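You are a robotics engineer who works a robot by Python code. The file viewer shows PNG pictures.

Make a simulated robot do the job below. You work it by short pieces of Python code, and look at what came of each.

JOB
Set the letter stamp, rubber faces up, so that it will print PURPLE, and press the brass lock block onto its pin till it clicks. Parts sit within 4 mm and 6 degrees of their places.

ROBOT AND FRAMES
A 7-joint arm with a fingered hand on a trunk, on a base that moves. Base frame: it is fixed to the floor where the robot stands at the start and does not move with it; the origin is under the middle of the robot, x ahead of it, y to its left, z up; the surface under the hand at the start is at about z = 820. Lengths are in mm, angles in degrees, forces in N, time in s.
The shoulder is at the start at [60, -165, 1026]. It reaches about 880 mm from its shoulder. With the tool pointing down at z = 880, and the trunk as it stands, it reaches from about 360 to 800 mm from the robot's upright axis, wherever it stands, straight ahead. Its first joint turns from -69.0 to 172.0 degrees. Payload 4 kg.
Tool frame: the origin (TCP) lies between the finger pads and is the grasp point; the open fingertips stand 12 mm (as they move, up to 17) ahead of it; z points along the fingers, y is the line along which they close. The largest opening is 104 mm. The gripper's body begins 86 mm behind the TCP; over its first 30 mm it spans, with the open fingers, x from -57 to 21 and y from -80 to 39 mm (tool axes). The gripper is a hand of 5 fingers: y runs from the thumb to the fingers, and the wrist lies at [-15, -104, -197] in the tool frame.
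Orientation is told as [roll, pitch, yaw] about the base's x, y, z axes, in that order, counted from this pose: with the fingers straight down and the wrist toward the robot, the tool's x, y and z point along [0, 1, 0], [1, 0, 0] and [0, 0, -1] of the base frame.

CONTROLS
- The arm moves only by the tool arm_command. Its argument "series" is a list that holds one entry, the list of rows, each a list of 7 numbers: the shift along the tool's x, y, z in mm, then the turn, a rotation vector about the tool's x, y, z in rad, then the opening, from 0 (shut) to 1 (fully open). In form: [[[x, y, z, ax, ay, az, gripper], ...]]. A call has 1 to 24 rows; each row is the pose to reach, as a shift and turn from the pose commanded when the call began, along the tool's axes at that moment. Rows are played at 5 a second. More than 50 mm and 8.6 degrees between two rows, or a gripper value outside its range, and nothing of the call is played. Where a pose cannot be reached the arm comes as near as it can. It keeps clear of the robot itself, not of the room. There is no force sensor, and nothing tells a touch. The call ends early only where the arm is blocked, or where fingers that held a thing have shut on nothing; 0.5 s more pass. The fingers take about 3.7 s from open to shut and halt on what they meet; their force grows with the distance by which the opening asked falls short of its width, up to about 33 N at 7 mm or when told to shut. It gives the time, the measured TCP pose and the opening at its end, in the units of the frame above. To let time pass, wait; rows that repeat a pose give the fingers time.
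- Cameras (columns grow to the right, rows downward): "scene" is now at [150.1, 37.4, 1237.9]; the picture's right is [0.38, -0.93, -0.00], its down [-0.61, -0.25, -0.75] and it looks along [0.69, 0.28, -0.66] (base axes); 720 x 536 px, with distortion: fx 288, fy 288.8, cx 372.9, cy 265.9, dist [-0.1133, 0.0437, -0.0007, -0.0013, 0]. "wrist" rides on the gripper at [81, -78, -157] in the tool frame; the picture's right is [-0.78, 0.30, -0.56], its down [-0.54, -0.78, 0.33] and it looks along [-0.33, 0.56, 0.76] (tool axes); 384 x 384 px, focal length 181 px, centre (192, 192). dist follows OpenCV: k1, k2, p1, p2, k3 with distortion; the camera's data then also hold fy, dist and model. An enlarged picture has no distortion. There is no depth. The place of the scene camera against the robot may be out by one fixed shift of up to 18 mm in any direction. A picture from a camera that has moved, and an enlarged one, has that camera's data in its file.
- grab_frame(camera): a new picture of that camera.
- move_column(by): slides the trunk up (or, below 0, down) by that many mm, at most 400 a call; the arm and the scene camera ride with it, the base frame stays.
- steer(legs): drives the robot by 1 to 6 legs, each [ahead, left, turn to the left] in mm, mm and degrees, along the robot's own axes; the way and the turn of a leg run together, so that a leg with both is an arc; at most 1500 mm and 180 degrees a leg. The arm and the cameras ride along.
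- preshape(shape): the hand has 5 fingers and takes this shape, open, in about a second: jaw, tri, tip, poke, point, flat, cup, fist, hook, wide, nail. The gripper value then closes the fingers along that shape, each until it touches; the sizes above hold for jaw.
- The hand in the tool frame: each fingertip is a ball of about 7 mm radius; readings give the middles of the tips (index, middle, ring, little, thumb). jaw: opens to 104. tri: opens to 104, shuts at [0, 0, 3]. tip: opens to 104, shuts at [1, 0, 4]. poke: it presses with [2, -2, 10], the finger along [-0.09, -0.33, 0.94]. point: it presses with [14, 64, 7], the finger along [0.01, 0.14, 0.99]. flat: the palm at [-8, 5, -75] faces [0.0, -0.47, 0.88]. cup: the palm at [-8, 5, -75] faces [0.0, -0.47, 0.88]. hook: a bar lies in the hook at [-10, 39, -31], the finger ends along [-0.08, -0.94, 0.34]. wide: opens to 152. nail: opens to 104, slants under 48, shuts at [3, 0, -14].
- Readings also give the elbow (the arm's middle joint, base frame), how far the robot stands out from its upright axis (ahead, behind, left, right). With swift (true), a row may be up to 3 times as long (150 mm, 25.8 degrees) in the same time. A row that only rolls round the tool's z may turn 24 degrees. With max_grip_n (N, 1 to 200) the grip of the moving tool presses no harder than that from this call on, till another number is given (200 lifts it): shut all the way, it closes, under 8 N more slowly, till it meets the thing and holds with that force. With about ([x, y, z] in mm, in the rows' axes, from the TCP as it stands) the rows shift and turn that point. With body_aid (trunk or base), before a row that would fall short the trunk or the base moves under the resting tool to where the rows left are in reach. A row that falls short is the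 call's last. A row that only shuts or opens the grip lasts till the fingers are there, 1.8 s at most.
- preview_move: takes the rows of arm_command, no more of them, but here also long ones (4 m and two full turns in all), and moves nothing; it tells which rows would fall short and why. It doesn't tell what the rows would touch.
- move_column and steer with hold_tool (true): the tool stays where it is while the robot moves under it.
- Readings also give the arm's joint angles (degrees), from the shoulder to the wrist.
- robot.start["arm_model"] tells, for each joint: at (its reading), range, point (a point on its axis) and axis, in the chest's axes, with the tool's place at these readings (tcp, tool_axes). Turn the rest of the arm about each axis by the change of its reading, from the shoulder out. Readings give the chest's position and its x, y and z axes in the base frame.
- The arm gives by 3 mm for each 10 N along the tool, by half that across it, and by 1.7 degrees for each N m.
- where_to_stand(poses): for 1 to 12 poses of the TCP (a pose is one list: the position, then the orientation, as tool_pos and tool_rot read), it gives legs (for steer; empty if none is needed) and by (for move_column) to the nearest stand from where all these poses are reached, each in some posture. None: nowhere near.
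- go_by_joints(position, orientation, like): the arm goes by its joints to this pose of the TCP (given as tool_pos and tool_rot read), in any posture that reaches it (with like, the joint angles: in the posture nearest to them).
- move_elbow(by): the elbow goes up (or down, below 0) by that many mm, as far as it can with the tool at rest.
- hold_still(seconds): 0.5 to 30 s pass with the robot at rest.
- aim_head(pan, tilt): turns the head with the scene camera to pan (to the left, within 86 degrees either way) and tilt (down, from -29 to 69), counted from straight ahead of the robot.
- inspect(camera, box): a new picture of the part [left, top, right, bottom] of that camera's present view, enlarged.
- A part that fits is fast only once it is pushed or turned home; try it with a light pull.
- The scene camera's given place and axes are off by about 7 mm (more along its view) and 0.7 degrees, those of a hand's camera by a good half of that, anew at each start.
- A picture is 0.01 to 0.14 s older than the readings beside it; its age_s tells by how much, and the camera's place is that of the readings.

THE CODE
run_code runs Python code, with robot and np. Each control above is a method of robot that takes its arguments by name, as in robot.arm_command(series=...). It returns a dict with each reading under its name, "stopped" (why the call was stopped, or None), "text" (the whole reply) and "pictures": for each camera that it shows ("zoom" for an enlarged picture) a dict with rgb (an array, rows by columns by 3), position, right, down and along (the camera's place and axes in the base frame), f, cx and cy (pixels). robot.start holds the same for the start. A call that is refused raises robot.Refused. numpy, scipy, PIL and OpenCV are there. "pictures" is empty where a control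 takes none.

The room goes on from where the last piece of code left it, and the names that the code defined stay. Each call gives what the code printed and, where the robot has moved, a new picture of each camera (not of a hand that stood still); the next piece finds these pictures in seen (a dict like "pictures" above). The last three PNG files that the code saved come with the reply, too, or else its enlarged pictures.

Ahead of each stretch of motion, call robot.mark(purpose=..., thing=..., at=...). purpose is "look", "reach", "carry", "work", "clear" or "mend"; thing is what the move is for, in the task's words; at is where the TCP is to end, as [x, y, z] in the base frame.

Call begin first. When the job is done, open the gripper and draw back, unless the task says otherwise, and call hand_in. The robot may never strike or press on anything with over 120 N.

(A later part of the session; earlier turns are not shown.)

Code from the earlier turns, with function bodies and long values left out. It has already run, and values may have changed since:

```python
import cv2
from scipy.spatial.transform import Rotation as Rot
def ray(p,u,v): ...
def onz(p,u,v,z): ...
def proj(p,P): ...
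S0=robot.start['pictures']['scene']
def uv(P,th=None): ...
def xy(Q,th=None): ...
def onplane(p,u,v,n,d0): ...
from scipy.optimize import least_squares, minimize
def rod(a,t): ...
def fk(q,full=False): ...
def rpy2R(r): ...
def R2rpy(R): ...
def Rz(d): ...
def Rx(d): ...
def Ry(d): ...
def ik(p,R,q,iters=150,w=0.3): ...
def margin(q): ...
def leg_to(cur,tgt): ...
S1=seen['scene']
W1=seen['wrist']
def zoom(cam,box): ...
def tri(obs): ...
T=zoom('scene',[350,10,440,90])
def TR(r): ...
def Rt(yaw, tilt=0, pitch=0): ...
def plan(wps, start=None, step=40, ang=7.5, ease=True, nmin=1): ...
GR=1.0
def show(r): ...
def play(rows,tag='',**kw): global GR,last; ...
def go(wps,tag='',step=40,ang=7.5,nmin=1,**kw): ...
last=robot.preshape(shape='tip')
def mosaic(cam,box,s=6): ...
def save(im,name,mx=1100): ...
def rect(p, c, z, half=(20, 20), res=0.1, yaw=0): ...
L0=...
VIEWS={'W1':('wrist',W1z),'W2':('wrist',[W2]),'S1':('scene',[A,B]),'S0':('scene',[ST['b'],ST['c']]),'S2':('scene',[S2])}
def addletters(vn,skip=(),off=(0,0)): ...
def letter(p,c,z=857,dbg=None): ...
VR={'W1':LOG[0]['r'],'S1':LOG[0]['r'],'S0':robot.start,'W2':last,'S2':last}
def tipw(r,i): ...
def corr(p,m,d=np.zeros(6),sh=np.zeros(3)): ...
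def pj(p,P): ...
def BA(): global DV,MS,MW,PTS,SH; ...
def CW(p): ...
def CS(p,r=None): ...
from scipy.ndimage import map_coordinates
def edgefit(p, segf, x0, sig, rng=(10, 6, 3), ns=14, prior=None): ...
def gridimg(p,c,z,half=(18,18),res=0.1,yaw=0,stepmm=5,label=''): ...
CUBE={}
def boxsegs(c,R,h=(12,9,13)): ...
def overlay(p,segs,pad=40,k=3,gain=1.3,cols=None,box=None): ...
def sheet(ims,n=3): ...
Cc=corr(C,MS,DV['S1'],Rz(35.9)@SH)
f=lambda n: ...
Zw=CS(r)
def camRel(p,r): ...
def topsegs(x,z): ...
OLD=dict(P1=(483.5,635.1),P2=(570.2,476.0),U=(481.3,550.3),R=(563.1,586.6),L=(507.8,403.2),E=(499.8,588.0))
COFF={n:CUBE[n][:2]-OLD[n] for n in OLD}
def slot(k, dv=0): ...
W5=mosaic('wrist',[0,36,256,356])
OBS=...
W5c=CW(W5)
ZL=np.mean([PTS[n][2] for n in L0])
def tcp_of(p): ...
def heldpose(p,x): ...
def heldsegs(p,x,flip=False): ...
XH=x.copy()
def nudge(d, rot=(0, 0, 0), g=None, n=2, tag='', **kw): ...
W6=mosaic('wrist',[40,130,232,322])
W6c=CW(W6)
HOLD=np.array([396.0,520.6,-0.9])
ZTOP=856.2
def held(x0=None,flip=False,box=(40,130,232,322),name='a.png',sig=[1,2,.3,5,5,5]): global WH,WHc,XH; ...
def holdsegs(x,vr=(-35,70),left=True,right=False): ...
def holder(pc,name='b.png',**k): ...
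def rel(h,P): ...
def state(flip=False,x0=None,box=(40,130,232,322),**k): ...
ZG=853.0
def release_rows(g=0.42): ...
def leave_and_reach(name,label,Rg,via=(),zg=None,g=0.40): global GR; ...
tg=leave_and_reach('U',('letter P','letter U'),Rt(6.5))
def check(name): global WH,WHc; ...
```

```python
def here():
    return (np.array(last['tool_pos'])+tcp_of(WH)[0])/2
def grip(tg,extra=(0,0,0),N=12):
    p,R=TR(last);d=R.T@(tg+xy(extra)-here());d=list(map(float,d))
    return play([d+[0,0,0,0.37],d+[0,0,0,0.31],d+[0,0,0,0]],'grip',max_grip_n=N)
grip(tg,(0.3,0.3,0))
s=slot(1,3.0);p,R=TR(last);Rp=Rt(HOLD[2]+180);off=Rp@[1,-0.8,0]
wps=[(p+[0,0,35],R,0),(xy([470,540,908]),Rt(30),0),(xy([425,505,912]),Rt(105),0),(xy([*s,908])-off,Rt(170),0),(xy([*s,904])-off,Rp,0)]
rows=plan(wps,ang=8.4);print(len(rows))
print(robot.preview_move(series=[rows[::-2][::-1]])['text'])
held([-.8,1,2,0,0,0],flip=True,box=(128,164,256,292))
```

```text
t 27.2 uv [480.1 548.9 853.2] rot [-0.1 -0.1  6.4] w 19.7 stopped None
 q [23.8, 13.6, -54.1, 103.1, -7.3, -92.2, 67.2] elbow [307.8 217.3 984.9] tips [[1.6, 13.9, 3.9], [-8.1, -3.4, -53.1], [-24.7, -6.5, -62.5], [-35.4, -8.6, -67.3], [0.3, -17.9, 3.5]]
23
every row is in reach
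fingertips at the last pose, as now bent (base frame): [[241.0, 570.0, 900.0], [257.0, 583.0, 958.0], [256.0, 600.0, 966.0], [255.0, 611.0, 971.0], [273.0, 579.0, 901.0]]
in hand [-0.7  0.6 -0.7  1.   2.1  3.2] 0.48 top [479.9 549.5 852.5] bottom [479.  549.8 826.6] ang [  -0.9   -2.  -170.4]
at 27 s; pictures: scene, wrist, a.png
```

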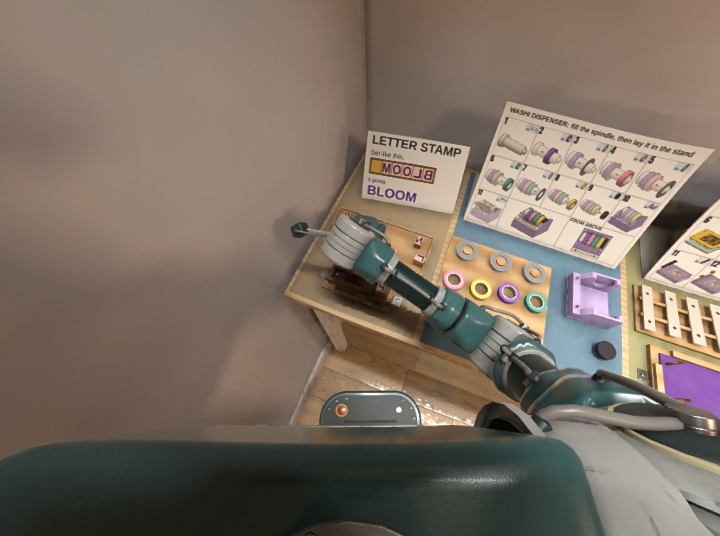

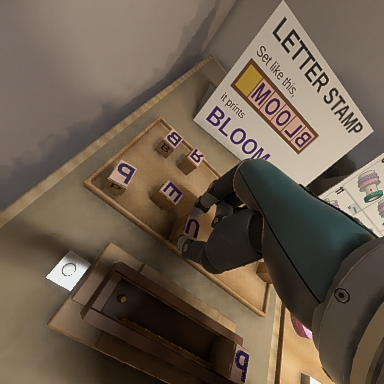

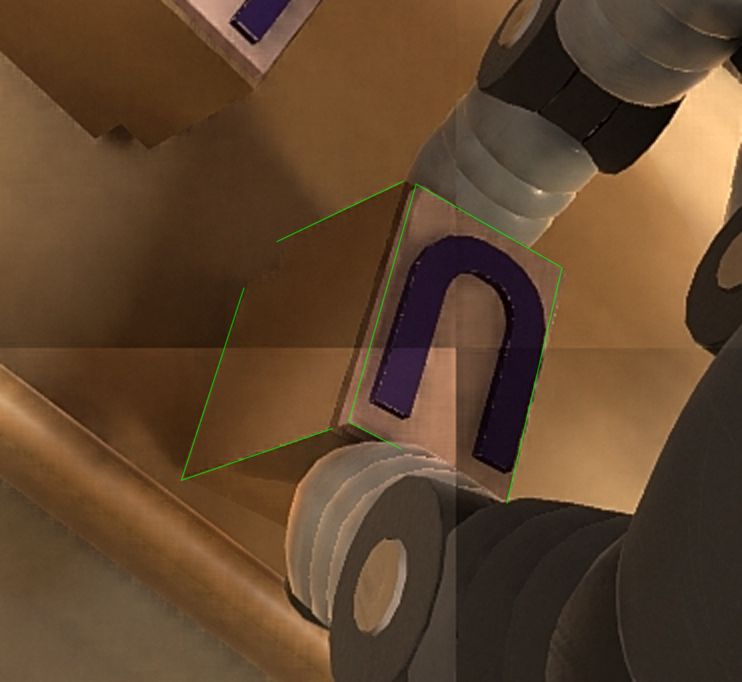

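```python
robot.mark(purpose='carry',thing='letter U',at=xy([*slot(1),869]).tolist())
s=slot(1,4.0);off=Rp@[1,-1.5,0]
wps=[(p+[0,0,35],R,0),(xy([470,540,906]),Rt(30),0),(xy([420,505,910]),Rt(105),0),(xy([*slot(1,8),903])-off,Rt(165),0),(xy([*s,888])-off,Rp,0)]
rows=plan(wps,ang=8.4);print(len(rows))
r=play(rows,'overS1')
WH=mosaic('wrist',[64,130,256,322]);WHc=CW(WH);save(np.clip(WH['rgb']*1.3,0,255).astype(np.uint8),'a.png',1200)
SZ=zoom('scene',[316,230,436,320]);SZ['r']=last;save(SZ['rgb'],'b.png')
```

```text
23
t 32.5 uv [395.1 490.4 888.8] rot [  -0.1   -0.3 -181.3] w 19.7 stopped None
 q [52.2, 26.4, -72.4, 91.7, 93.7, -94.4, -96.5] elbow [ 430.9  192.2 1101.9] tips [[1.6, 13.9, 3.9], [-8.2, -2.5, -59.1], [-24.0, -4.8, -65.5], [-36.9, -6.9, -69.9], [0.8, -17.5, 2.5]]
at 32 s; pictures: scene, wrist, a.png, b.png
```

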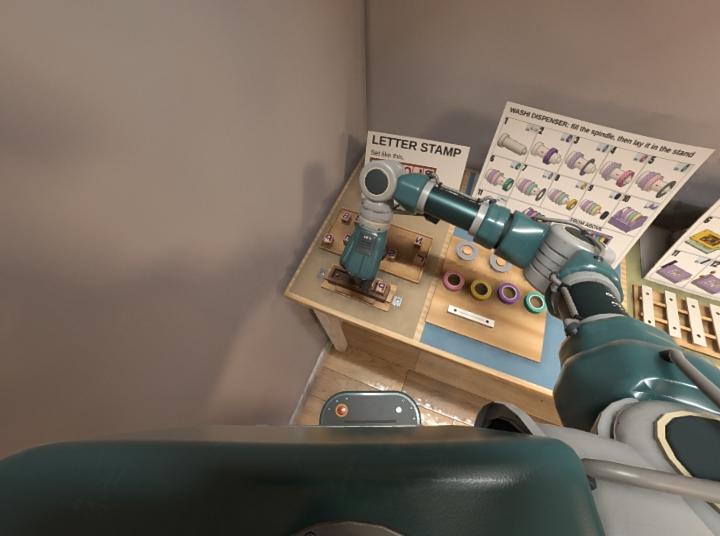

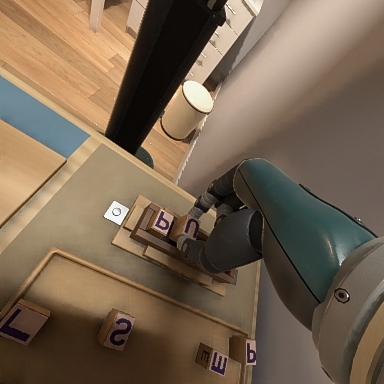

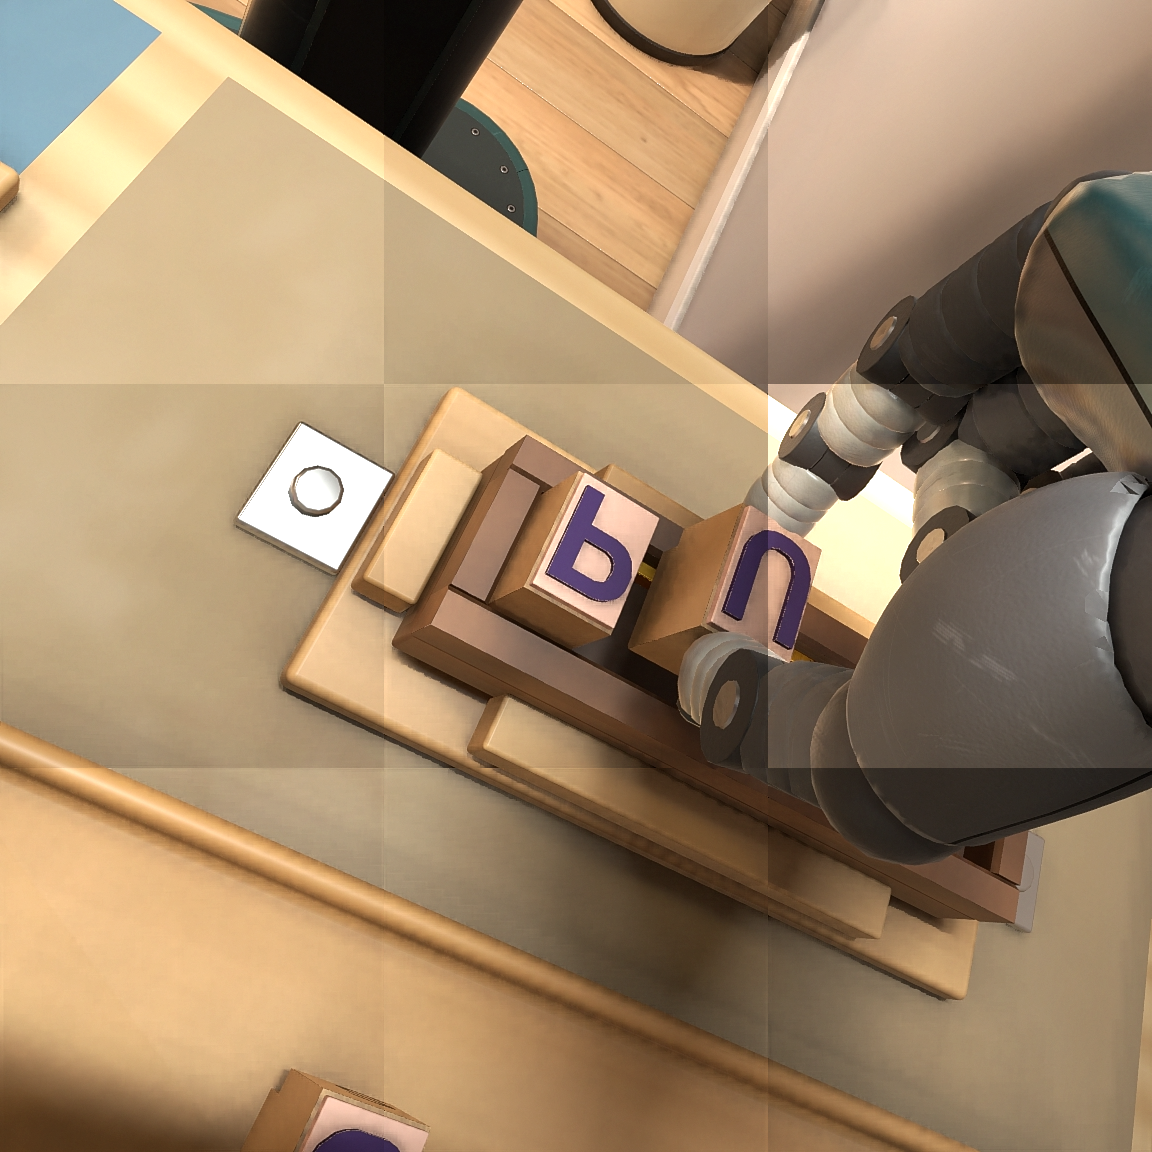

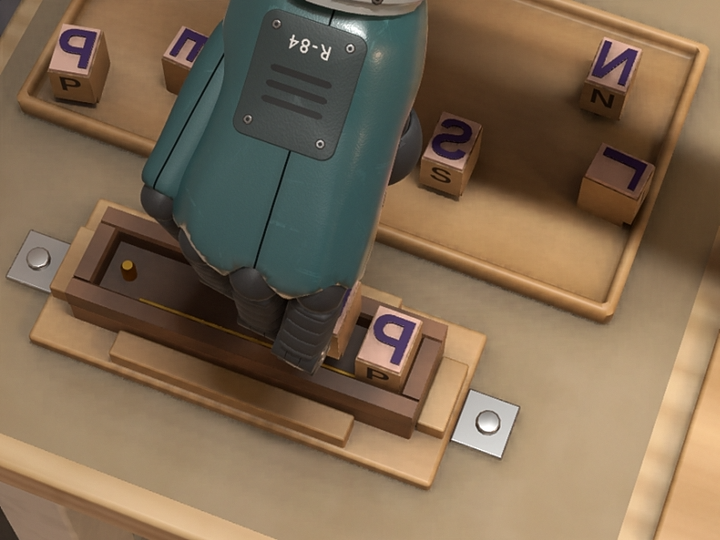

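```python
W7=mosaic('wrist',[0,128,320,384]);VIEWS['W7']=('wrist',[W7]);VR['W7']=last
W7c=CW(W7)
for n in ['L','S','E','P1']:
    o=letter(W7c,uv(PTS[n])[:2],ZL);print(n,o and (o[0]-uv(PTS[n]),o[1]))
    if o: OBS.append(('W7',W7,n,pj(W7c,xy(o[0]))))
print('holder in scene pictures');holder(Cc,None,vr=(-70,70),right=True);holder(CS(SZ),None,vr=(-70,70),right=True)
for n,q in dict(Hfr=(527,434),Hbr=(403,643),Hbl=(1016,921),plFR=(301,422),plBR=(237,522)).items():
    print(n,pj(WHc,PTS[n])-q);OBS.append(('W7',WH,n,np.array(q,float)))
BA()
save(cv2.resize(np.clip(WH['rgb'][440:700,480:840]*1.3,0,255).astype(np.uint8),None,fx=4,fy=4,interpolation=cv2.INTER_CUBIC),'a.png',1500)
```

```text
L None
S (array([ 1. , -3.8,  0.1]), np.float64(132.6825))
E (array([ 0.9, -4.3, -0. ]), np.float64(173.88))
P1 (array([ 1.2, -4.5, -0.1]), np.float64(158.9625))
holder in scene pictures
holder [397.05, 521.67, 856.23, -1.07] 0.43
holder [396.92, 520.8, 856.25, -0.7] 0.43
Hfr [19.2 -2.7]
Hbr [ 53.8 -18.9]
Hbl [15.6 -1.2]
plFR [17.4  7.5]
plBR [22.4  4.8]
cost 100.94515407398632 273
MW [-0.4, -1.64, -0.68, 0.29, -0.32, -0.1] [0.63, 0.48, 0.66, 0.11, 0.12, 0.12]
MS [6.81, 5.22, 2.7, -0.59, 0.16, 0.23] [-1.9 -2.2  4.5]
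W1 [-0.08, 0.08, 0.03, 0.04, 0.04, -0.03]
W2 [0.17, -0.06, -0.48, -0.02, -0.01, 0.11]
S1 [-0.07, -0.0, -0.0, -0.02, 0.04, 0.0]
S0 [1.53, -0.72, 0.05, 0.03, -0.07, -0.08]
S2 [-0.04, -0.02, -0.02, -0.02, 0.03, 0.01]
W3 [0.19, -0.19, -0.12, -0.04, -0.03, -0.02]
W5 [-0.23, 0.17, 0.24, 0.03, -0.02, -0.03]
W7 [-0.04, 0.19, 0.47, 0.06, -0.0, -0.03]
B [559.5 619.8 856.2] [0.5 0.5 1. ]
E [499.5 586.8 856.3] [0.4 0.4 1. ]
F [558.2 518.6 856.1] [0.4 0.4 1. ]
Hbl [417.7 591.4 855.2] [0.4 0.4 1.1]
Hbr [416.6 447.1 853.8] [0.4 0.4 1.1]
Hfl [377.3 591.8 854.6] [0.4 0.5 1.2]
Hfr [375.3 447.3 853.8] [0.4 0.4 1.1]
L [508.5 401.5 856.3] [0.4 0.4 1. ]
N [553.8 420.4 856.1] [0.5 0.5 1.1]
P1 [483.  634.1 856.3] [0.5 0.5 1. ]
P2 [570.8 474.9 856.2] [0.4 0.4 1. ]
R [563.1 585.8 856.2] [0.5 0.5 1. ]
S [495.1 472.3 856.1] [0.3 0.3 1. ]
U [481.2 548.9 856.3] [0.4 0.3 1. ]
floorbl [410.2 584.  843.7] [0.5 0.7 1.2]
pin [397.9 574.7 851.4] [0.4 0.5 1.1]
plBR [407.2 412.  823.3] [0.4 0.4 1.1]
plFR [383.6 411.7 823.2] [0.5 0.5 1.2]
tip W2 [-6.9 -2.4]
tip W2 [-3.5 -2.3]
tip S1 [-6.1 -2.9]
tip S1 [ 3.4 -3.7]
tip S1 [-3.5 -0.2]
at 32 s; pictures: a.png
```

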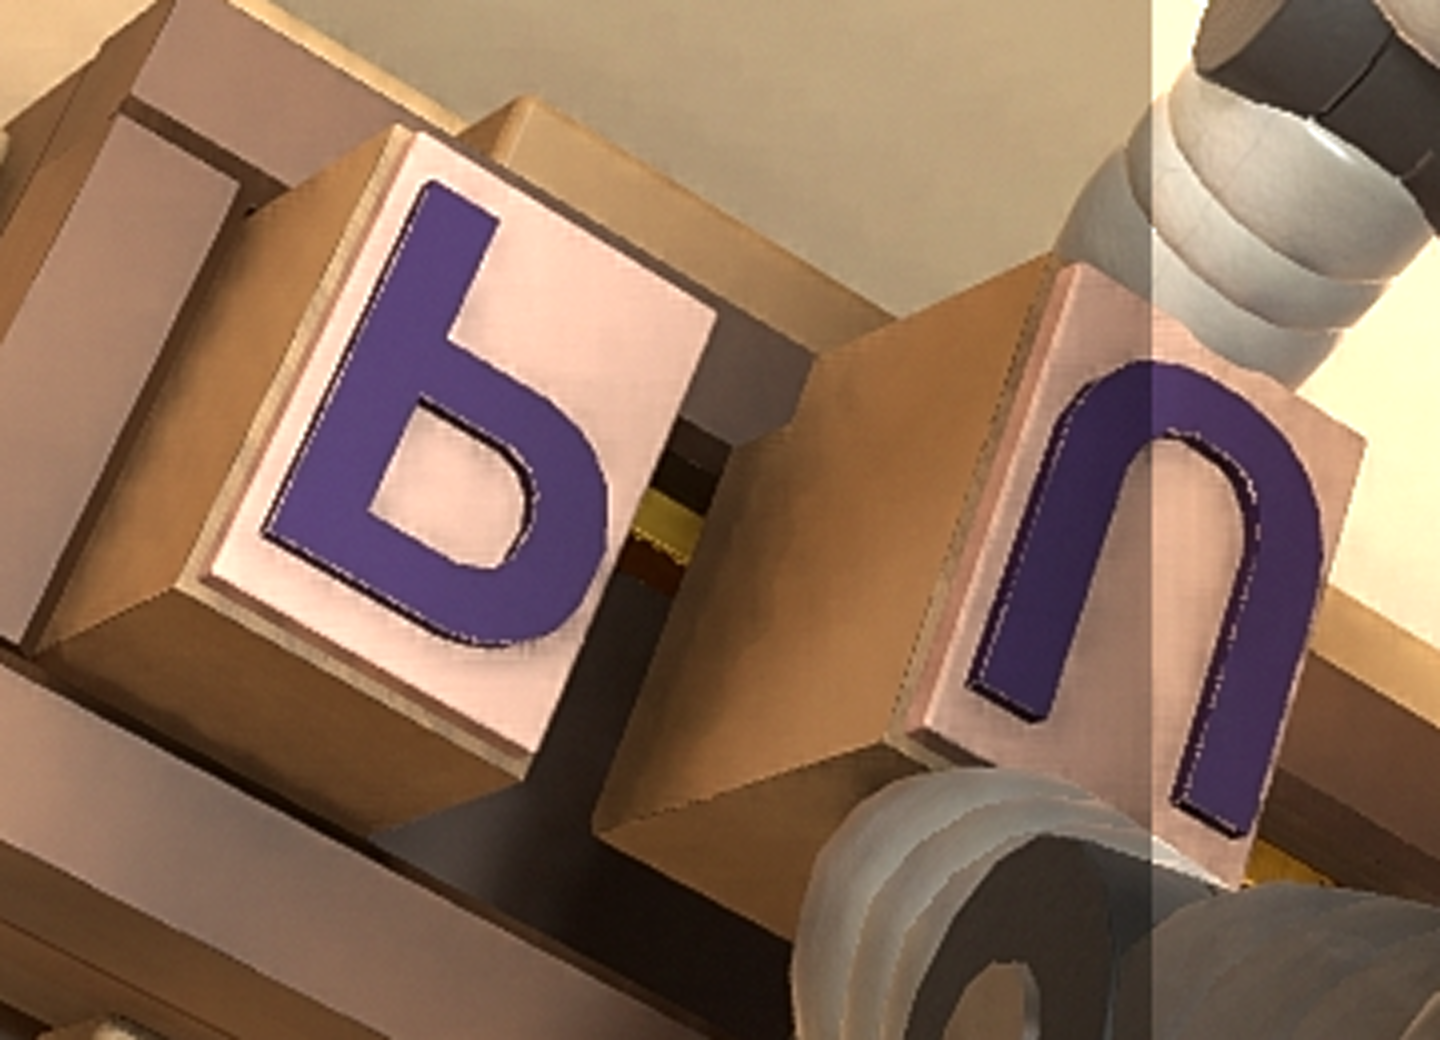

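```python
OBS=[o for o in OBS if not(o[0]=='W7' and o[2][0]=='H')]
BA();ZL=np.mean([PTS[n][2] for n in L0]);ZTOP=np.mean([PTS[n][2] for n in ('Hbl','Hbr','Hfl','Hfr')]);print(ZL,ZTOP)
WHc=CW(WH)
qU=np.array([(1050,252),(885,740),(595,830),(818,358),(793,425),(735,450),(1082,263),(1366,440),(925,730),(1240,888)])/4+[480,440]
qP=np.array([(395,124),(176,587),(525,778),(425,133),(716,314),(535,750),(215,575)])/4+[480,440]
def mod(d):
    a,b,h,ins,t,nw,nh=d
    U_=[(a,b,0),(-a,b,0),(-a,b,-h),(a,b,-h+nh),(a-nw,b,-h+nh),(a-nw,b,-h),(a-ins,b-ins,t),(a-ins,-b+ins,t),(-a+ins,b-ins,t),(-a+ins,-b+ins,t)]
    P_=[(a,b,0),(-a,b,0),(-a,-b,0),(a-ins,b-ins,t),(a-ins,-b+ins,t),(-a+ins,-b+ins,t),(-a+ins,b-ins,t)]
    return np.array(U_),np.array(P_)
def res(x):
    U_,P_=mod(np.r_[12,x[:6]]);c,R=heldpose(WH,x[6:12])
    return np.r_[(pj(WHc,U_@R.T+c)-qU).ravel(),(pj(WHc,xy(P_@Rz(180+x[15]).T+x[12:15]))-qP).ravel()]
s=least_squares(res,[9,26,.6,1,4,4,-1,1,2,0,0,0,395,465,871,0]);print(np.round(s.x,2).tolist(),np.abs(s.fun).max())
```

```text
cost 20.57175359297213 267
MW [-0.65, -1.53, -0.76, 0.3, -0.26, -0.12] [0.63, 0.49, 0.66, 0.11, 0.12, 0.12]
MS [6.21, 3.78, 3.25, -0.68, 0.17, 0.22] [-2.7 -2.8  5. ]
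W1 [-0.12, 0.1, 0.04, 0.05, 0.07, -0.03]
W2 [0.08, -0.06, -0.29, -0.02, -0.01, 0.08]
S1 [-0.07, 0.0, -0.03, -0.01, 0.04, -0.0]
S0 [1.42, -0.94, 0.1, 0.01, -0.06, -0.1]
S2 [-0.04, -0.01, -0.02, -0.01, 0.03, 0.01]
W3 [0.23, -0.22, -0.01, -0.04, -0.04, -0.03]
W5 [-0.15, 0.16, 0.28, 0.03, -0.03, -0.05]
W7 [-0.02, 0.21, 0.1, 0.08, 0.0, 0.02]
B [559.4 619.6 856.3] [0.5 0.5 1. ]
E [499.4 586.7 856.3] [0.4 0.4 1. ]
F [558.1 518.5 856.3] [0.4 0.4 1. ]
Hbl [417.5 591.2 855.6] [0.5 0.5 1.1]
Hbr [416.2 447.4 854.9] [0.4 0.4 1.1]
Hfl [377.1 591.7 855.1] [0.4 0.5 1.2]
Hfr [374.7 446.7 855. ] [0.5 0.6 1.2]
L [508.4 401.4 856.5] [0.4 0.4 1. ]
N [553.7 420.4 856.3] [0.5 0.5 1. ]
P1 [482.9 634.  856.4] [0.5 0.5 1. ]
P2 [570.6 474.8 856.3] [0.4 0.4 1. ]
R [562.9 585.7 856.3] [0.5 0.5 1. ]
S [495.  472.3 856.3] [0.3 0.3 1. ]
U [481.1 548.8 856.4] [0.4 0.3 1. ]
floorbl [410.  583.9 844. ] [0.5 0.7 1.2]
pin [397.7 574.5 851.8] [0.4 0.5 1.1]
plBR [407.2 412.  823.4] [0.4 0.4 1.1]
plFR [383.8 411.8 823.2] [0.5 0.5 1.2]
tip W2 [-6.7 -2.9]
tip W2 [-3.1 -3. ]
tip S1 [-6.1 -2. ]
tip S1 [ 3.5 -3.7]
tip S1 [-3.3 -0.2]
856.3253550777517 855.145845019912
[9.04, 27.08, 0.73, 1.89, 3.76, 5.78, 0.5, -1.03, -3.1, -0.07, -0.31, 1.84, 396.48, 464.14, 868.55, -1.02] 1.456371675131436
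at 32 s; pictures: none, as the robot has not moved
```

```python
CV={v:corr(VIEWS[v][1][0],MW,DV[v]) for v in ('W2','W3','W5','W7')}
def crop(p,P,half=90,k=4,gain=1.4):
    q=np.round(pj(p,P)).astype(int)-half;im=p['rgb'][q[1]:q[1]+2*half,q[0]:q[0]+2*half]
    return cv2.resize(np.clip(im*float(gain),0,255).astype(np.uint8),None,fx=k,fy=k,interpolation=cv2.INTER_CUBIC),q
cs={v:crop(CV[v],PTS['S']-[0,0,13],125,3) for v in CV}
save(sheet([cs[v][0] for v in CV],2),'a.png',1500)
```

```text
at 32 s; pictures: a.png
```

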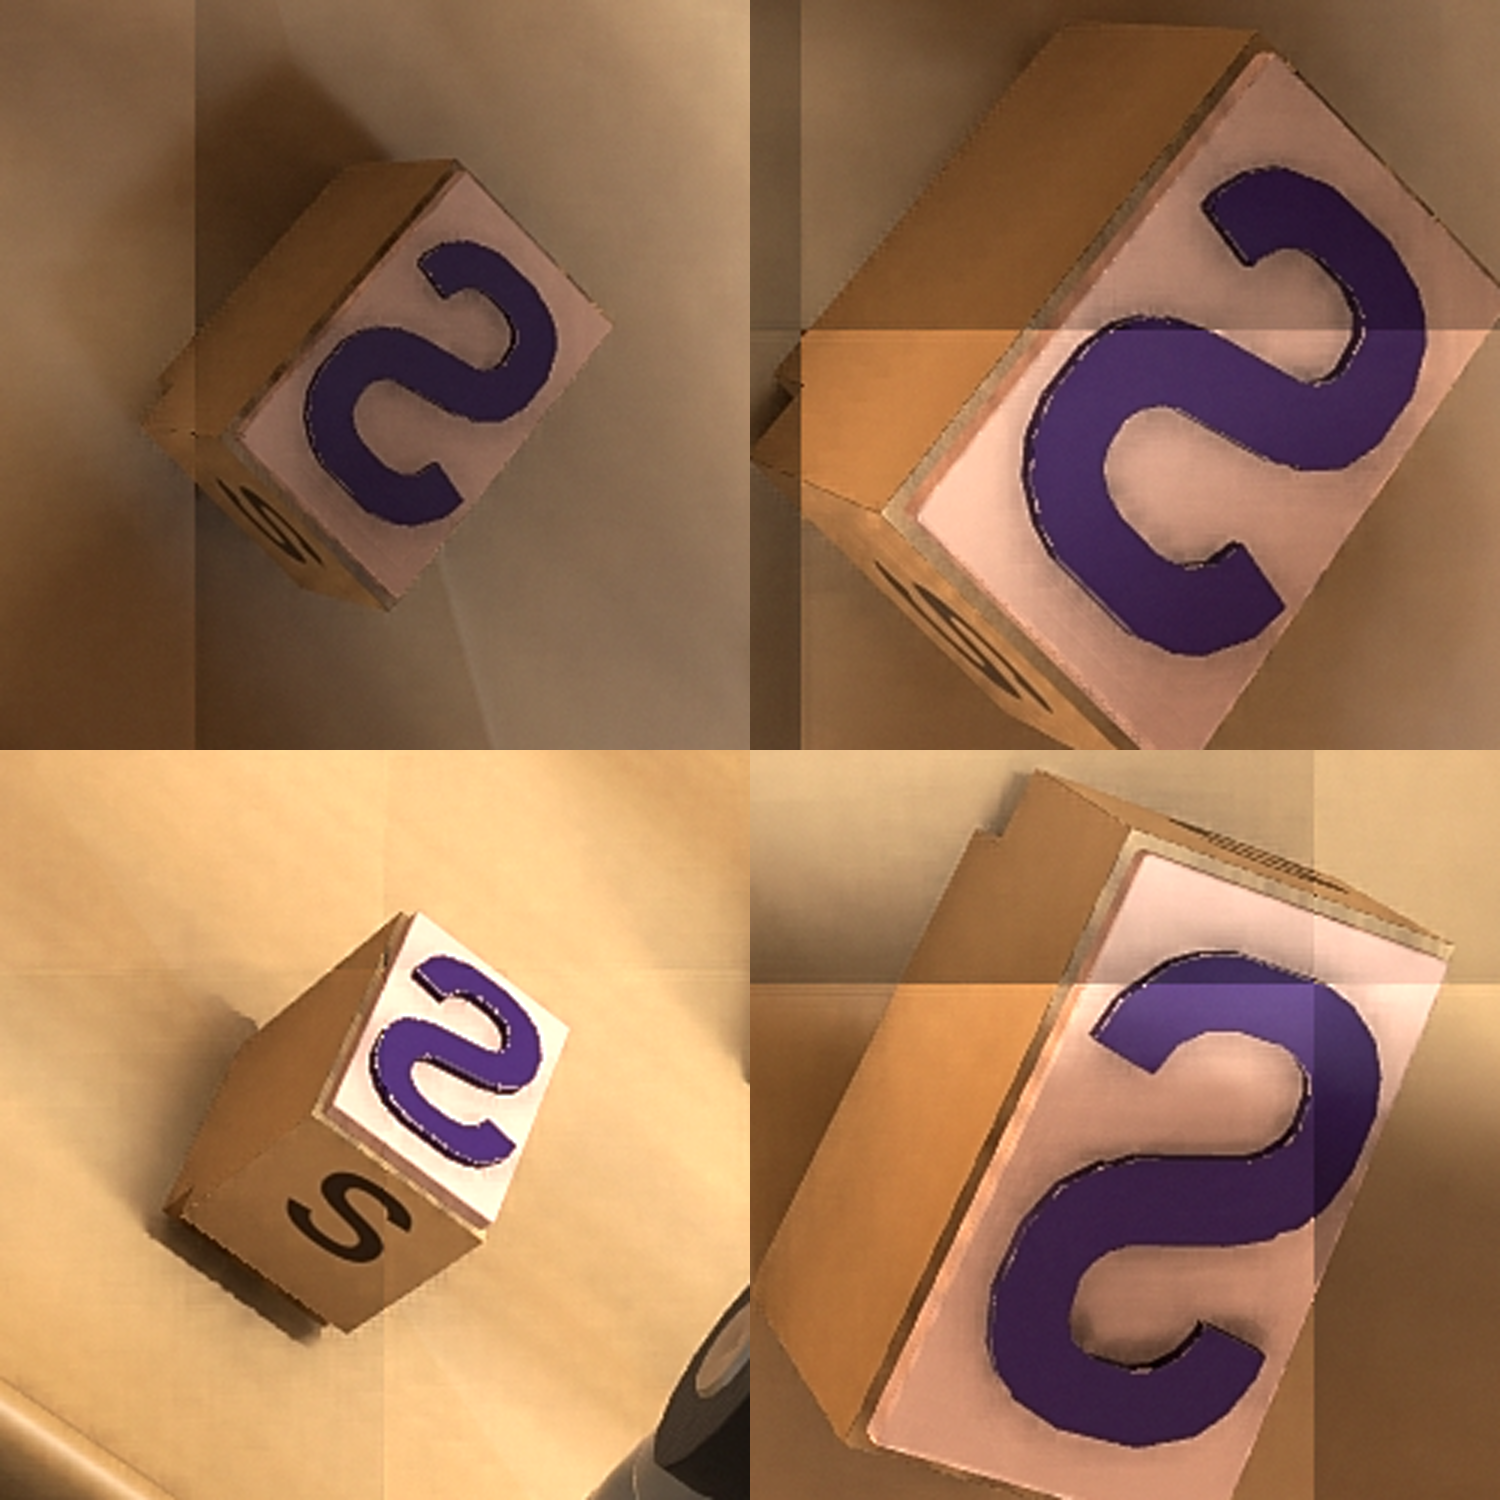

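```python
def cpt(d,k,sa,sb):
    a,b,h,ins,t,nw,nh=d
    return dict(T=(sa*a,sb*b,0),B=(sa*a,sb*b,-h),P=(sa*(a-ins),sb*(b-ins),t),N=(-a,sb*b,-h+nh),M=(-a+nw,sb*b,-h))[k]
pk={'W2':[(0,0),[('T',1,1,455,158),('T',-1,1,221,435),('T',-1,-1,388,613),('P',1,1,464,170),('P',-1,1,243,437),('P',1,-1,612,327),('P',-1,-1,398,596),('B',1,1,355,162),('N',-1,1,141,425)]],
'W3':[(750,0),[('T',1,1,1254,30),('T',-1,1,882,512),('P',1,1,1273,54),('P',-1,1,920,518),('B',1,1,1068,24),('N',-1,1,752,458),('M',-1,1,776,376)]],
'W5':[(0,750),[('T',1,1,403,911),('T',-1,1,313,1112),('T',-1,-1,484,1242),('P',1,1,420,912),('P',-1,1,335,1106),('P',1,-1,569,1028),('P',-1,-1,492,1224),('N',-1,1,180,1212),('N',-1,-1,347,1333),('B',1,1,243,1042),('M',-1,1,163,1208)]],
'W7':[(750,750),[('T',-1,-1,1130,829),('T',-1,1,1455,945),('T',1,-1,846,1443),('P',-1,-1,1147,852),('P',-1,1,1446,960),('P',1,-1,878,1443),('N',-1,-1,1036,768),('M',-1,-1,976,830),('B',1,-1,754,1295)]]}
def res(x):
    out=[]
    for j,(v,(o,l)) in enumerate(pk.items()):
        for k_,sa,sb,qx,qy in l:
            P=xy(Rz(x[10])@cpt(x[:7],k_,sa,sb)+x[7:10]);out+=list(pj(CV[v],P)+x[11+2*j:13+2*j]-((np.array([qx,qy])-o)/3+cs[v][1]))
    return np.r_[out,x[11:]/3]
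s=least_squares(res,[12,9,26,.6,1,4,4,495,472,854,0]+[0]*8);print(np.round(s.x,2).tolist(),np.abs(s.fun).max())
DIM=s.x[:7];ZBODY=s.x[9]
def res(x):
    U_,P_=mod(DIM);c,R=heldpose(WH,x[:6])
    return np.r_[(pj(WHc,U_@R.T+c)-qU).ravel(),(pj(WHc,xy(P_@Rz(180+x[9]).T+x[6:9]))-qP).ravel()]
s=least_squares(res,[-1,1,2,0,0,0,395,465,871,0]);print(np.round(s.x,2).tolist(),np.abs(s.fun).max())
```

```text
[12.0, 8.96, 25.29, 0.69, 1.85, 3.63, 5.12, 495.35, 472.01, 853.33, -1.4, -0.04, 0.17, -0.53, 0.46, -1.16, -0.07, 0.27, -0.48] 1.8112316166345863
[-0.37, -0.12, -1.47, 1.01, 1.24, 1.36, 396.57, 464.05, 868.8, -1.0] 2.1381154212717774
at 32 s; pictures: none, as the robot has not moved
```

```python
def edgefit(p,segf,x0,sig,rng=(10,6,3),ns=14,init=None):
    lab=cv2.GaussianBlur(cv2.cvtColor(p['rgb'],cv2.COLOR_RGB2LAB).astype(np.float32),(0,0),0.8)*[0.6,1.5,2.5]
    x0=np.array(x0,float);x=x0.copy() if init is None else np.array(init,float);ts=np.linspace(.08,.92,ns)
    def pts(x):
        S=np.array(segf(x));Q=pj(p,S[:,0,None]*(1-ts)[None,:,None]+S[:,1,None]*ts[None,:,None]);d=Q[:,-1]-Q[:,0];d/=np.linalg.norm(d,axis=1)[:,None]
        return Q.reshape(-1,2),np.repeat(np.stack([-d[:,1],d[:,0]],1),ns,0)
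    for g in rng:
        Q,N=pts(x);o=np.arange(-g-1,g+1.01,.5);S=Q[:,None]+o[None,:,None]*N[:,None]
        V=np.stack([map_coordinates(lab[...,c],[S[...,1]-.5,S[...,0]-.5],order=1,mode='nearest') for c in range(3)],-1)
        Gd=np.linalg.norm(V[:,4:]-V[:,:-4],axis=2)*np.exp(-.5*(o[2:-2]/g)**2);k=Gd.argmax(1);Tq=Q+o[2:-2][k][:,None]*N
        def f(x):
            e=((pts(x)[0]-Tq)*N).sum(1);return np.r_[0.35*np.sign(e)*np.sqrt(np.log1p(e*e)),(x-x0)/sig]
        x=least_squares(f,x,diff_step=None).x
    return x,np.mean(np.minimum(np.abs(((pts(x)[0]-Tq)*N).sum(1)),3))
HB=25.2
def heldsegs(p,x,flip=False,low=True):
    c,R=heldpose(p,x);zb,zf=(-20,-HB) if flip else (-HB,-20);a,b=(8.4,-12) if flip else (12,-8.4);A_,B_,t=11.3,8.3,1.85
    S=[[(12,9,0),(12,9,zb if low else -5)],[(-12,9,0),(-12,9,zf)],[(12,9,0),(-12,9,0)],
       [(A_,B_,t),(A_,-B_,t)],[(A_,-B_,t),(-A_,-B_,t)],[(-A_,B_,t),(-A_,4,t)]]
    if low: S+=[[(a,9,-HB),(b,9,-HB)],[(-12,9,zf),(-12,-1,zf)]]
    return np.array(S,float)@R.T+c
def held(x0=None,flip=False,box=(40,130,232,322),name='a.png',sig=[1,2,.4,3,3,4],new=True,low=True,rng=(6,3,2)):
    global WH,WHc,XH
    if new: WH=mosaic('wrist',list(box))
    WHc=CW(WH);x0=XH if x0 is None else x0
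    x,e=edgefit(WHc,lambda x:heldsegs(WH,x,flip,low),x0,sig,rng);XH=x
    c,R=heldpose(WH,x);ang=Rot.from_matrix(Rz(-15)@R@Rz(180 if flip else 0)).as_euler('xyz',degrees=True)
    print('in hand',x,round(e,2),'top',uv(c),'bottom',uv(c+R@[0,0,-HB]),'ang',ang)
    save(overlay(WHc,heldsegs(WH,x,flip,low),70,3,1.4),name,1200)
    return uv(c),uv(c+R@[0,0,-HB]),ang
HOLD=np.array([396.3,518.5,-0.8])
def holdsegs(x,vr=(-35,70),left=True,right=False,flip=False):
    if flip: S=[[(20.35,-70,0),(20.35,-30,0)],[(20.35,-30,0),(20.35,vr[1],0)],[(13.4,-70,0),(13.4,vr[1]-15,0)],[(-20.35,-71,0),(-20.35,-58,0)],[(-13.4,-71,0),(-13.4,-64,0)]];left=False;right=True
    else: S=[[(a,vr[0],0),(a,(vr[0]+vr[1])/2,0)] for a in (20.35,-20.35,13.4,-13.4)]+[[(a,(vr[0]+vr[1])/2,0),(a,vr[1] if abs(a)>15 else min(vr[1],62),0)] for a in (20.35,-20.35,13.4,-13.4)]
    if left: S+=[[(-20,72.15,0),(20,72.15,0)],[(-12,65.2,0),(12,65.2,0)]]
    if right: S+=[[(-20,-72.15,0),(20,-72.15,0)],[(-12,-65.2,0),(12,-65.2,0)]]
    return xy(np.array(S,float)@Rz(x[3]).T+x[:3])
def state(flip=False,x0=None,box=None,new=True,low=True,rng=(6,3,2),sig=[1,2,.4,3,3,4],**k):
    box=box or ((64,130,256,322) if flip else (40,130,232,322))
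    t,b,ang=held(x0,flip,box,new=new,low=low,rng=rng,sig=sig);h=holder(WHc,flip=flip,**k);o=rel(h,t),rel(h,b),ang-[0,0,h[3]];print('REL top',o[0],'bottom',o[1],'ang',o[2]);return o
st=state(True,[-1.2,.7,.1,1,1,1.4],new=False,rng=(3,2),vr=(0,0))
```

```text
in hand [-1.2  0.7  0.   1.4  1.2  1. ] 0.32 top [395.5 488.2 888.7] bottom [395.8 487.6 863.5] ang [-1.2 -0.8 -0.2]
holder [397.56, 518.53, 855.14, -0.6] 0.33
REL top [ -1.7 -30.4  33.5] bottom [ -1.4 -30.9   8.3] ang [-1.2 -0.8  0.4]
at 32 s; pictures: a.png, b.png
```

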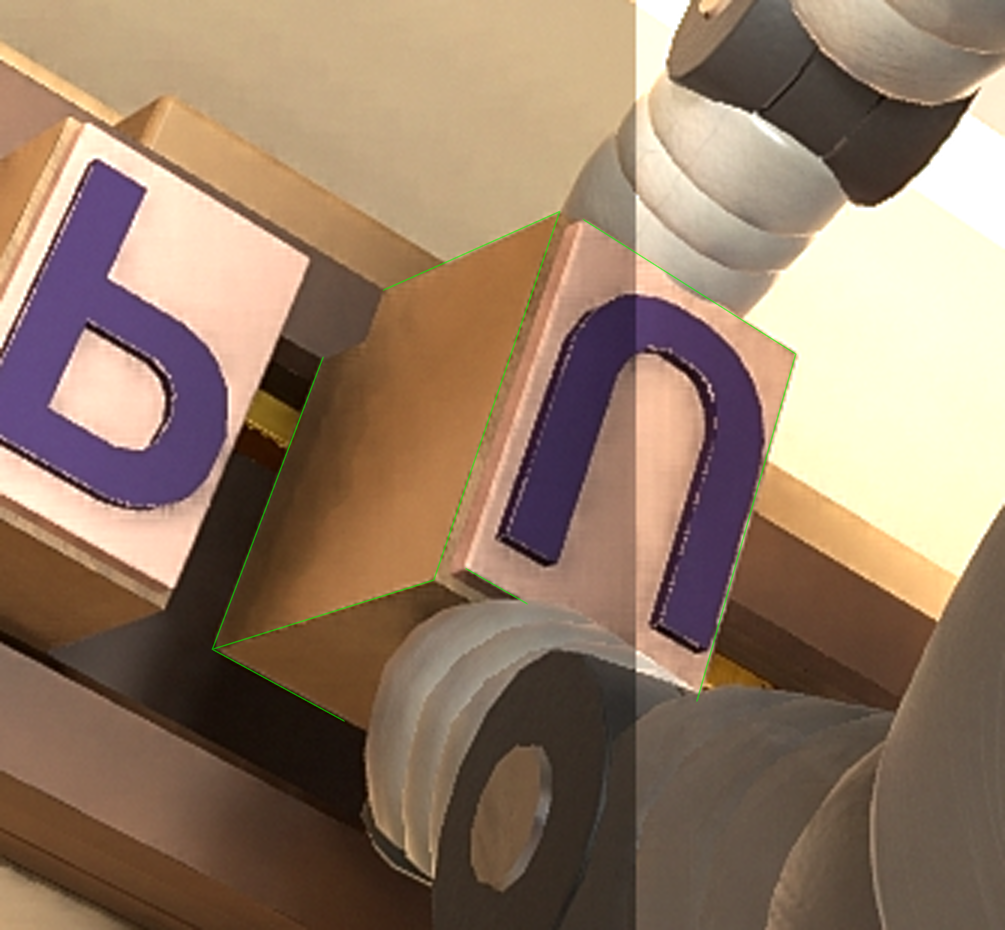

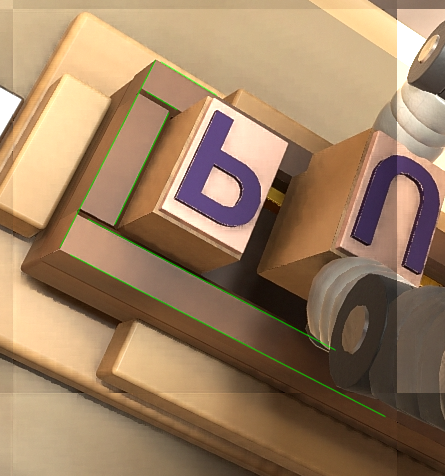

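```python
r=nudge([1.7,-3.2,-7.5],rot=(1.2,.8,-.4),n=3)
st=state(True,vr=(0,0),low=False,sig=[.5,.5,.3,1,1,1],rng=(3,2))
```

```text
t 33.4 uv [396.5 487.4 878.7] rot [  -1.3   -1.  -181.7] w 19.7 stopped None
 q [51.1, 27.1, -72.1, 90.9, 93.6, -93.3, -98.4] elbow [ 425.9  186.3 1096.1] tips [[1.6, 13.9, 3.9], [-8.2, -2.5, -59.1], [-24.0, -4.8, -65.5], [-36.9, -6.9, -69.9], [0.8, -17.5, 2.5]]
in hand [-1.2  0.6  0.   1.4  1.3  1. ] 0.33 top [397.4 486.9 879.2] bottom [397.6 486.9 854. ] ang [-0.1 -0.4 -0.7]
holder [397.93, 518.96, 855.14, -0.49] 0.53
REL top [ -0.3 -32.   24.1] bottom [ -0.1 -32.1  -1.1] ang [-0.1 -0.4 -0.2]
at 33 s; pictures: scene, wrist, a.png, b.png
```

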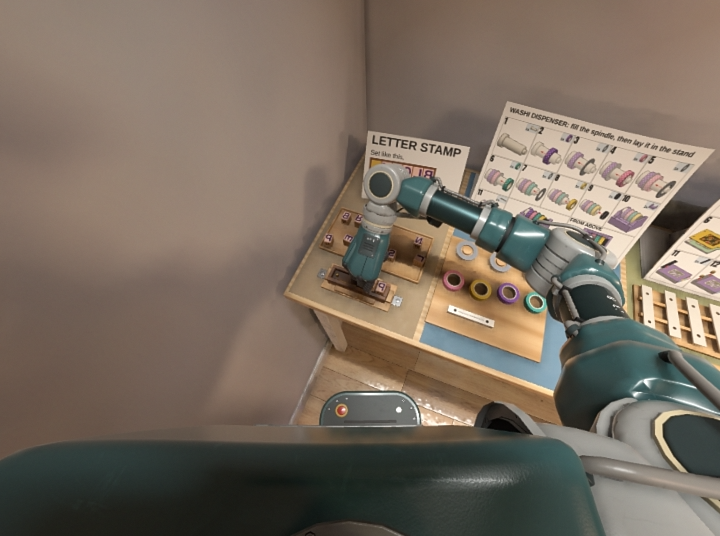

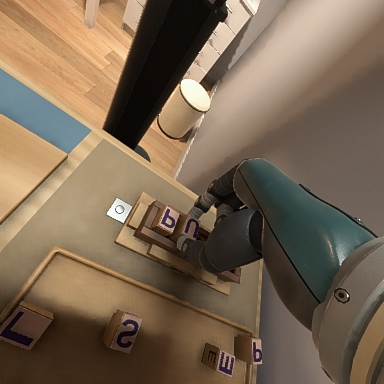

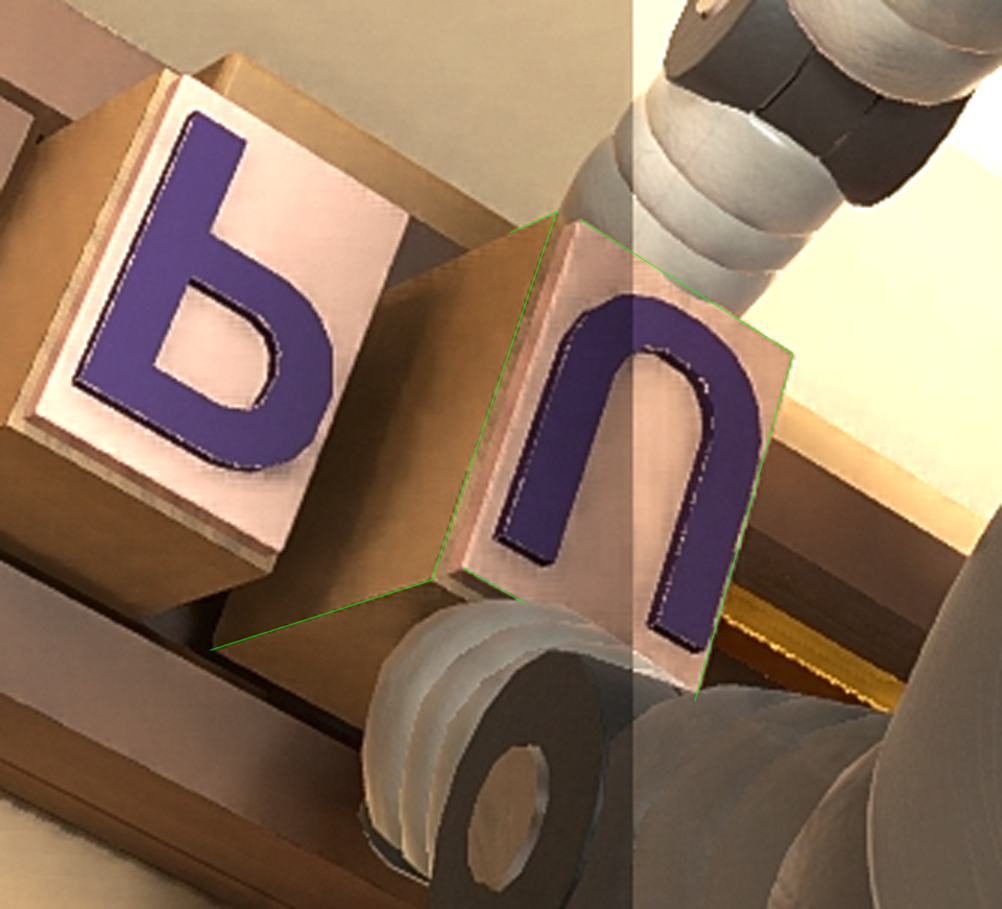

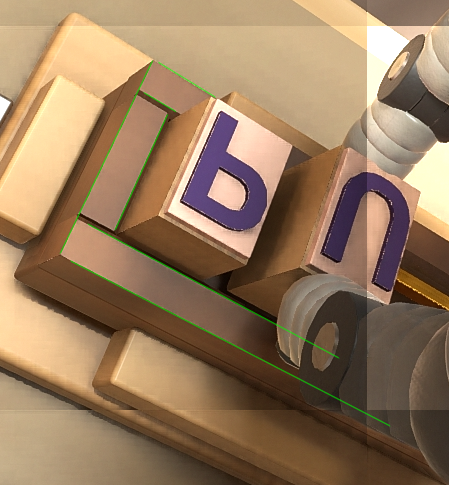

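```python
def path(ds,g=None,tag='',**kw):
    p,R=TR(last);g=GR if g is None else g
    return play([list(map(float,np.r_[R.T@xy(d),0,0,0,g])) for d in ds],tag,**kw)
r=path([(0.1,-0.7,-3.5),(0.1,-2,-7),(0.1,-4,-8.5),(0.05,-5.2,-9.3)])
st=state(True,vr=(0,0),low=False,sig=[.5,.5,.3,2,1,1],rng=(3,2))
```

```text
t 34.3 uv [394.7 484.2 870.6] rot [  -1.3   -1.1 -181.6] w 19.6 stopped None
 q [50.3, 27.5, -72.3, 90.7, 93.0, -92.8, -99.4] elbow [ 422.1  180.7 1091.3] tips [[1.6, 13.9, 3.9], [-8.2, -2.5, -59.1], [-24.0, -4.8, -65.5], [-36.9, -6.9, -69.9], [0.8, -17.5, 2.5]]
in hand [-1.2  0.9 -0.   0.2  1.6  1.1] 0.49 top [396.6 481.  870.8] bottom [396.9 481.4 845.6] ang [ 1.1 -0.6 -0.6]
holder [397.58, 517.95, 855.14, -0.55] 0.64
REL top [ -0.6 -37.   15.6] bottom [ -0.3 -36.5  -9.6] ang [ 1.1 -0.6 -0. ]
at 34 s; pictures: scene, wrist, a.png, b.png
```

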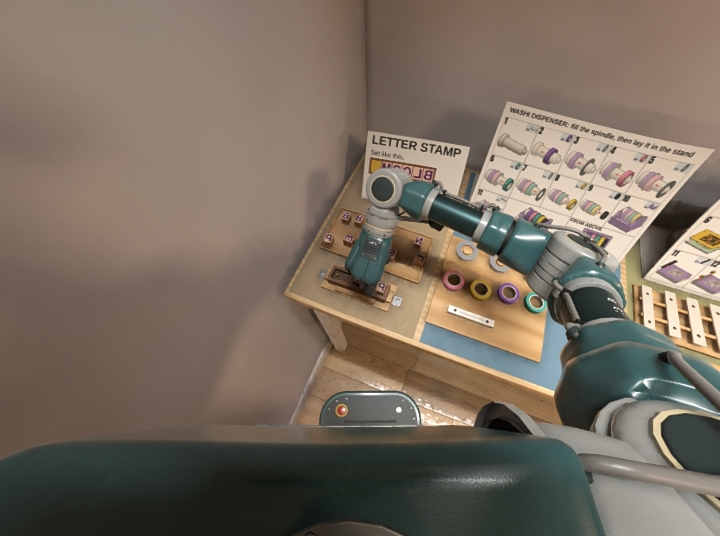

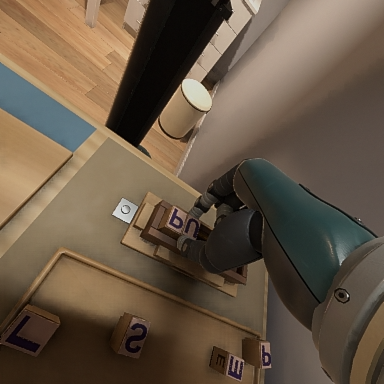

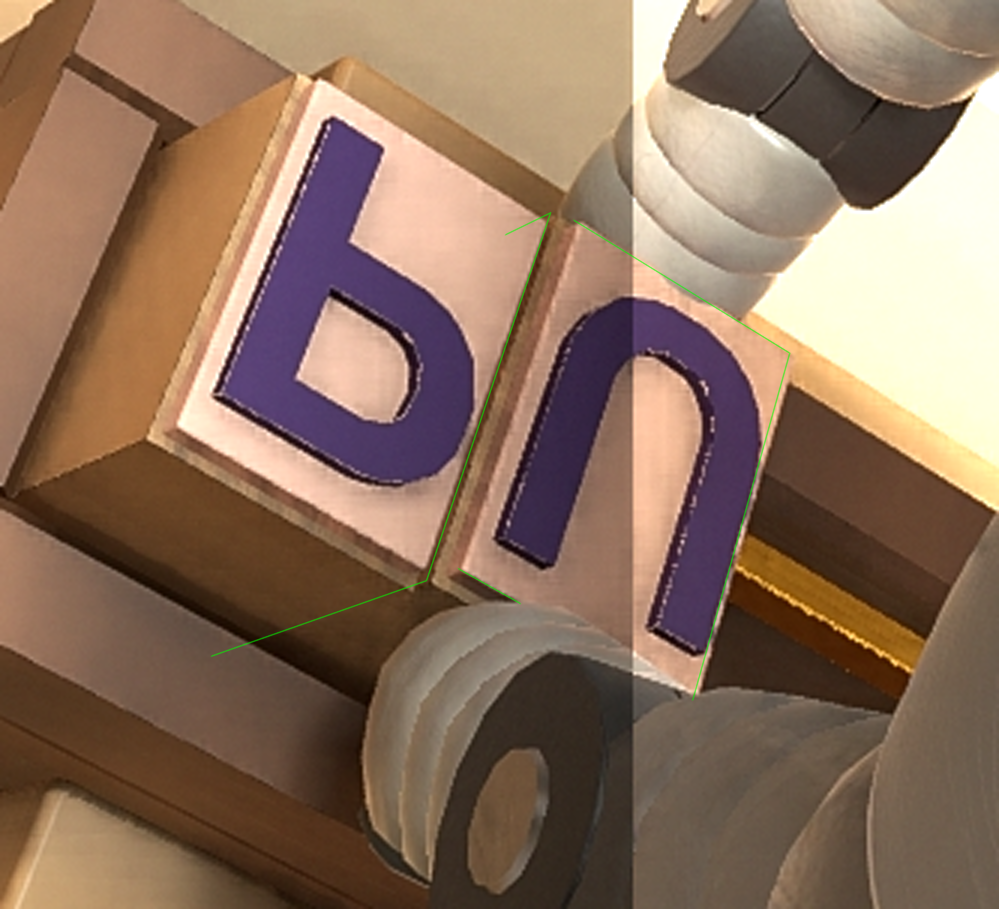

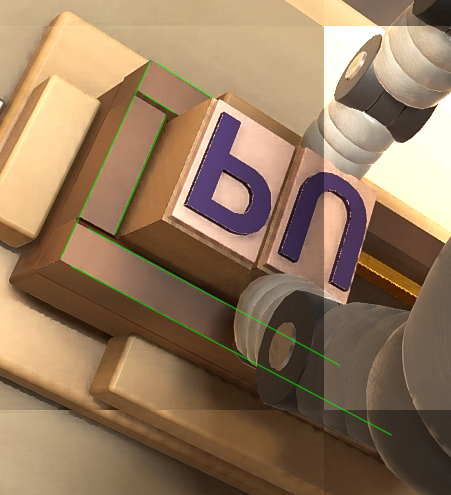

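```python
def vline(obs):
    M=[];b=[]
    for p,q in obs:
        o,d=ray(p,*q);n=np.array([-d[1],d[0]]);n/=np.linalg.norm(n);M.append(n);b.append(n@o[:2])
    x=np.linalg.lstsq(np.array(M),np.array(b),rcond=None)[0];return uv([*x,0]),np.array(M)@x-b
Tc=CS(T,VR['S1']);S0c_=CS(S0,robot.start);W1c=CW(W1)
print(vline([(Tc,(167,10)),(Tc,(179,530)),(S0c_,(88,1)),(S0c_,(170,152)),(W1c,(304,1)),(W1c,(152,168))]))
print('card corners',uv(onz(CV['W2'],848,160,826)),uv(onz(CV['W5'],1003*1920/1300,436*1920/1300,826)))
S1c=CS(S1,VR['S1'])
print([ (uv(tri(o)[0]),round(tri(o)[1],1)) for o in ([(S1c,(368,131)),(S0c_,(143,162))],[(S1c,(469,147)),(S0c_,(246,158))])])
print('skirt',[uv(onz(CS(Zw if False else Zw,VR['S1']) if False else Zw,*q,0)) for q in [(372,245),(252,517)]])
```

```text
(array([884.9, 682.9,   0. ]), array([-3.7, -3.2, -3.9,  6.2,  4.5,  0.3]))
card corners [653.5 615.  826. ] [688.4 360.2 826. ]
[(array([739.4, 626.4, 984.4]), np.float64(0.5)), (array([781.1, 373.4, 980.9]), np.float64(0.0))]
skirt [array([365. , 694.3,   0. ]), array([-28. , 698.9,   0. ])]
at 34 s; pictures: none, as the robot has not moved
```

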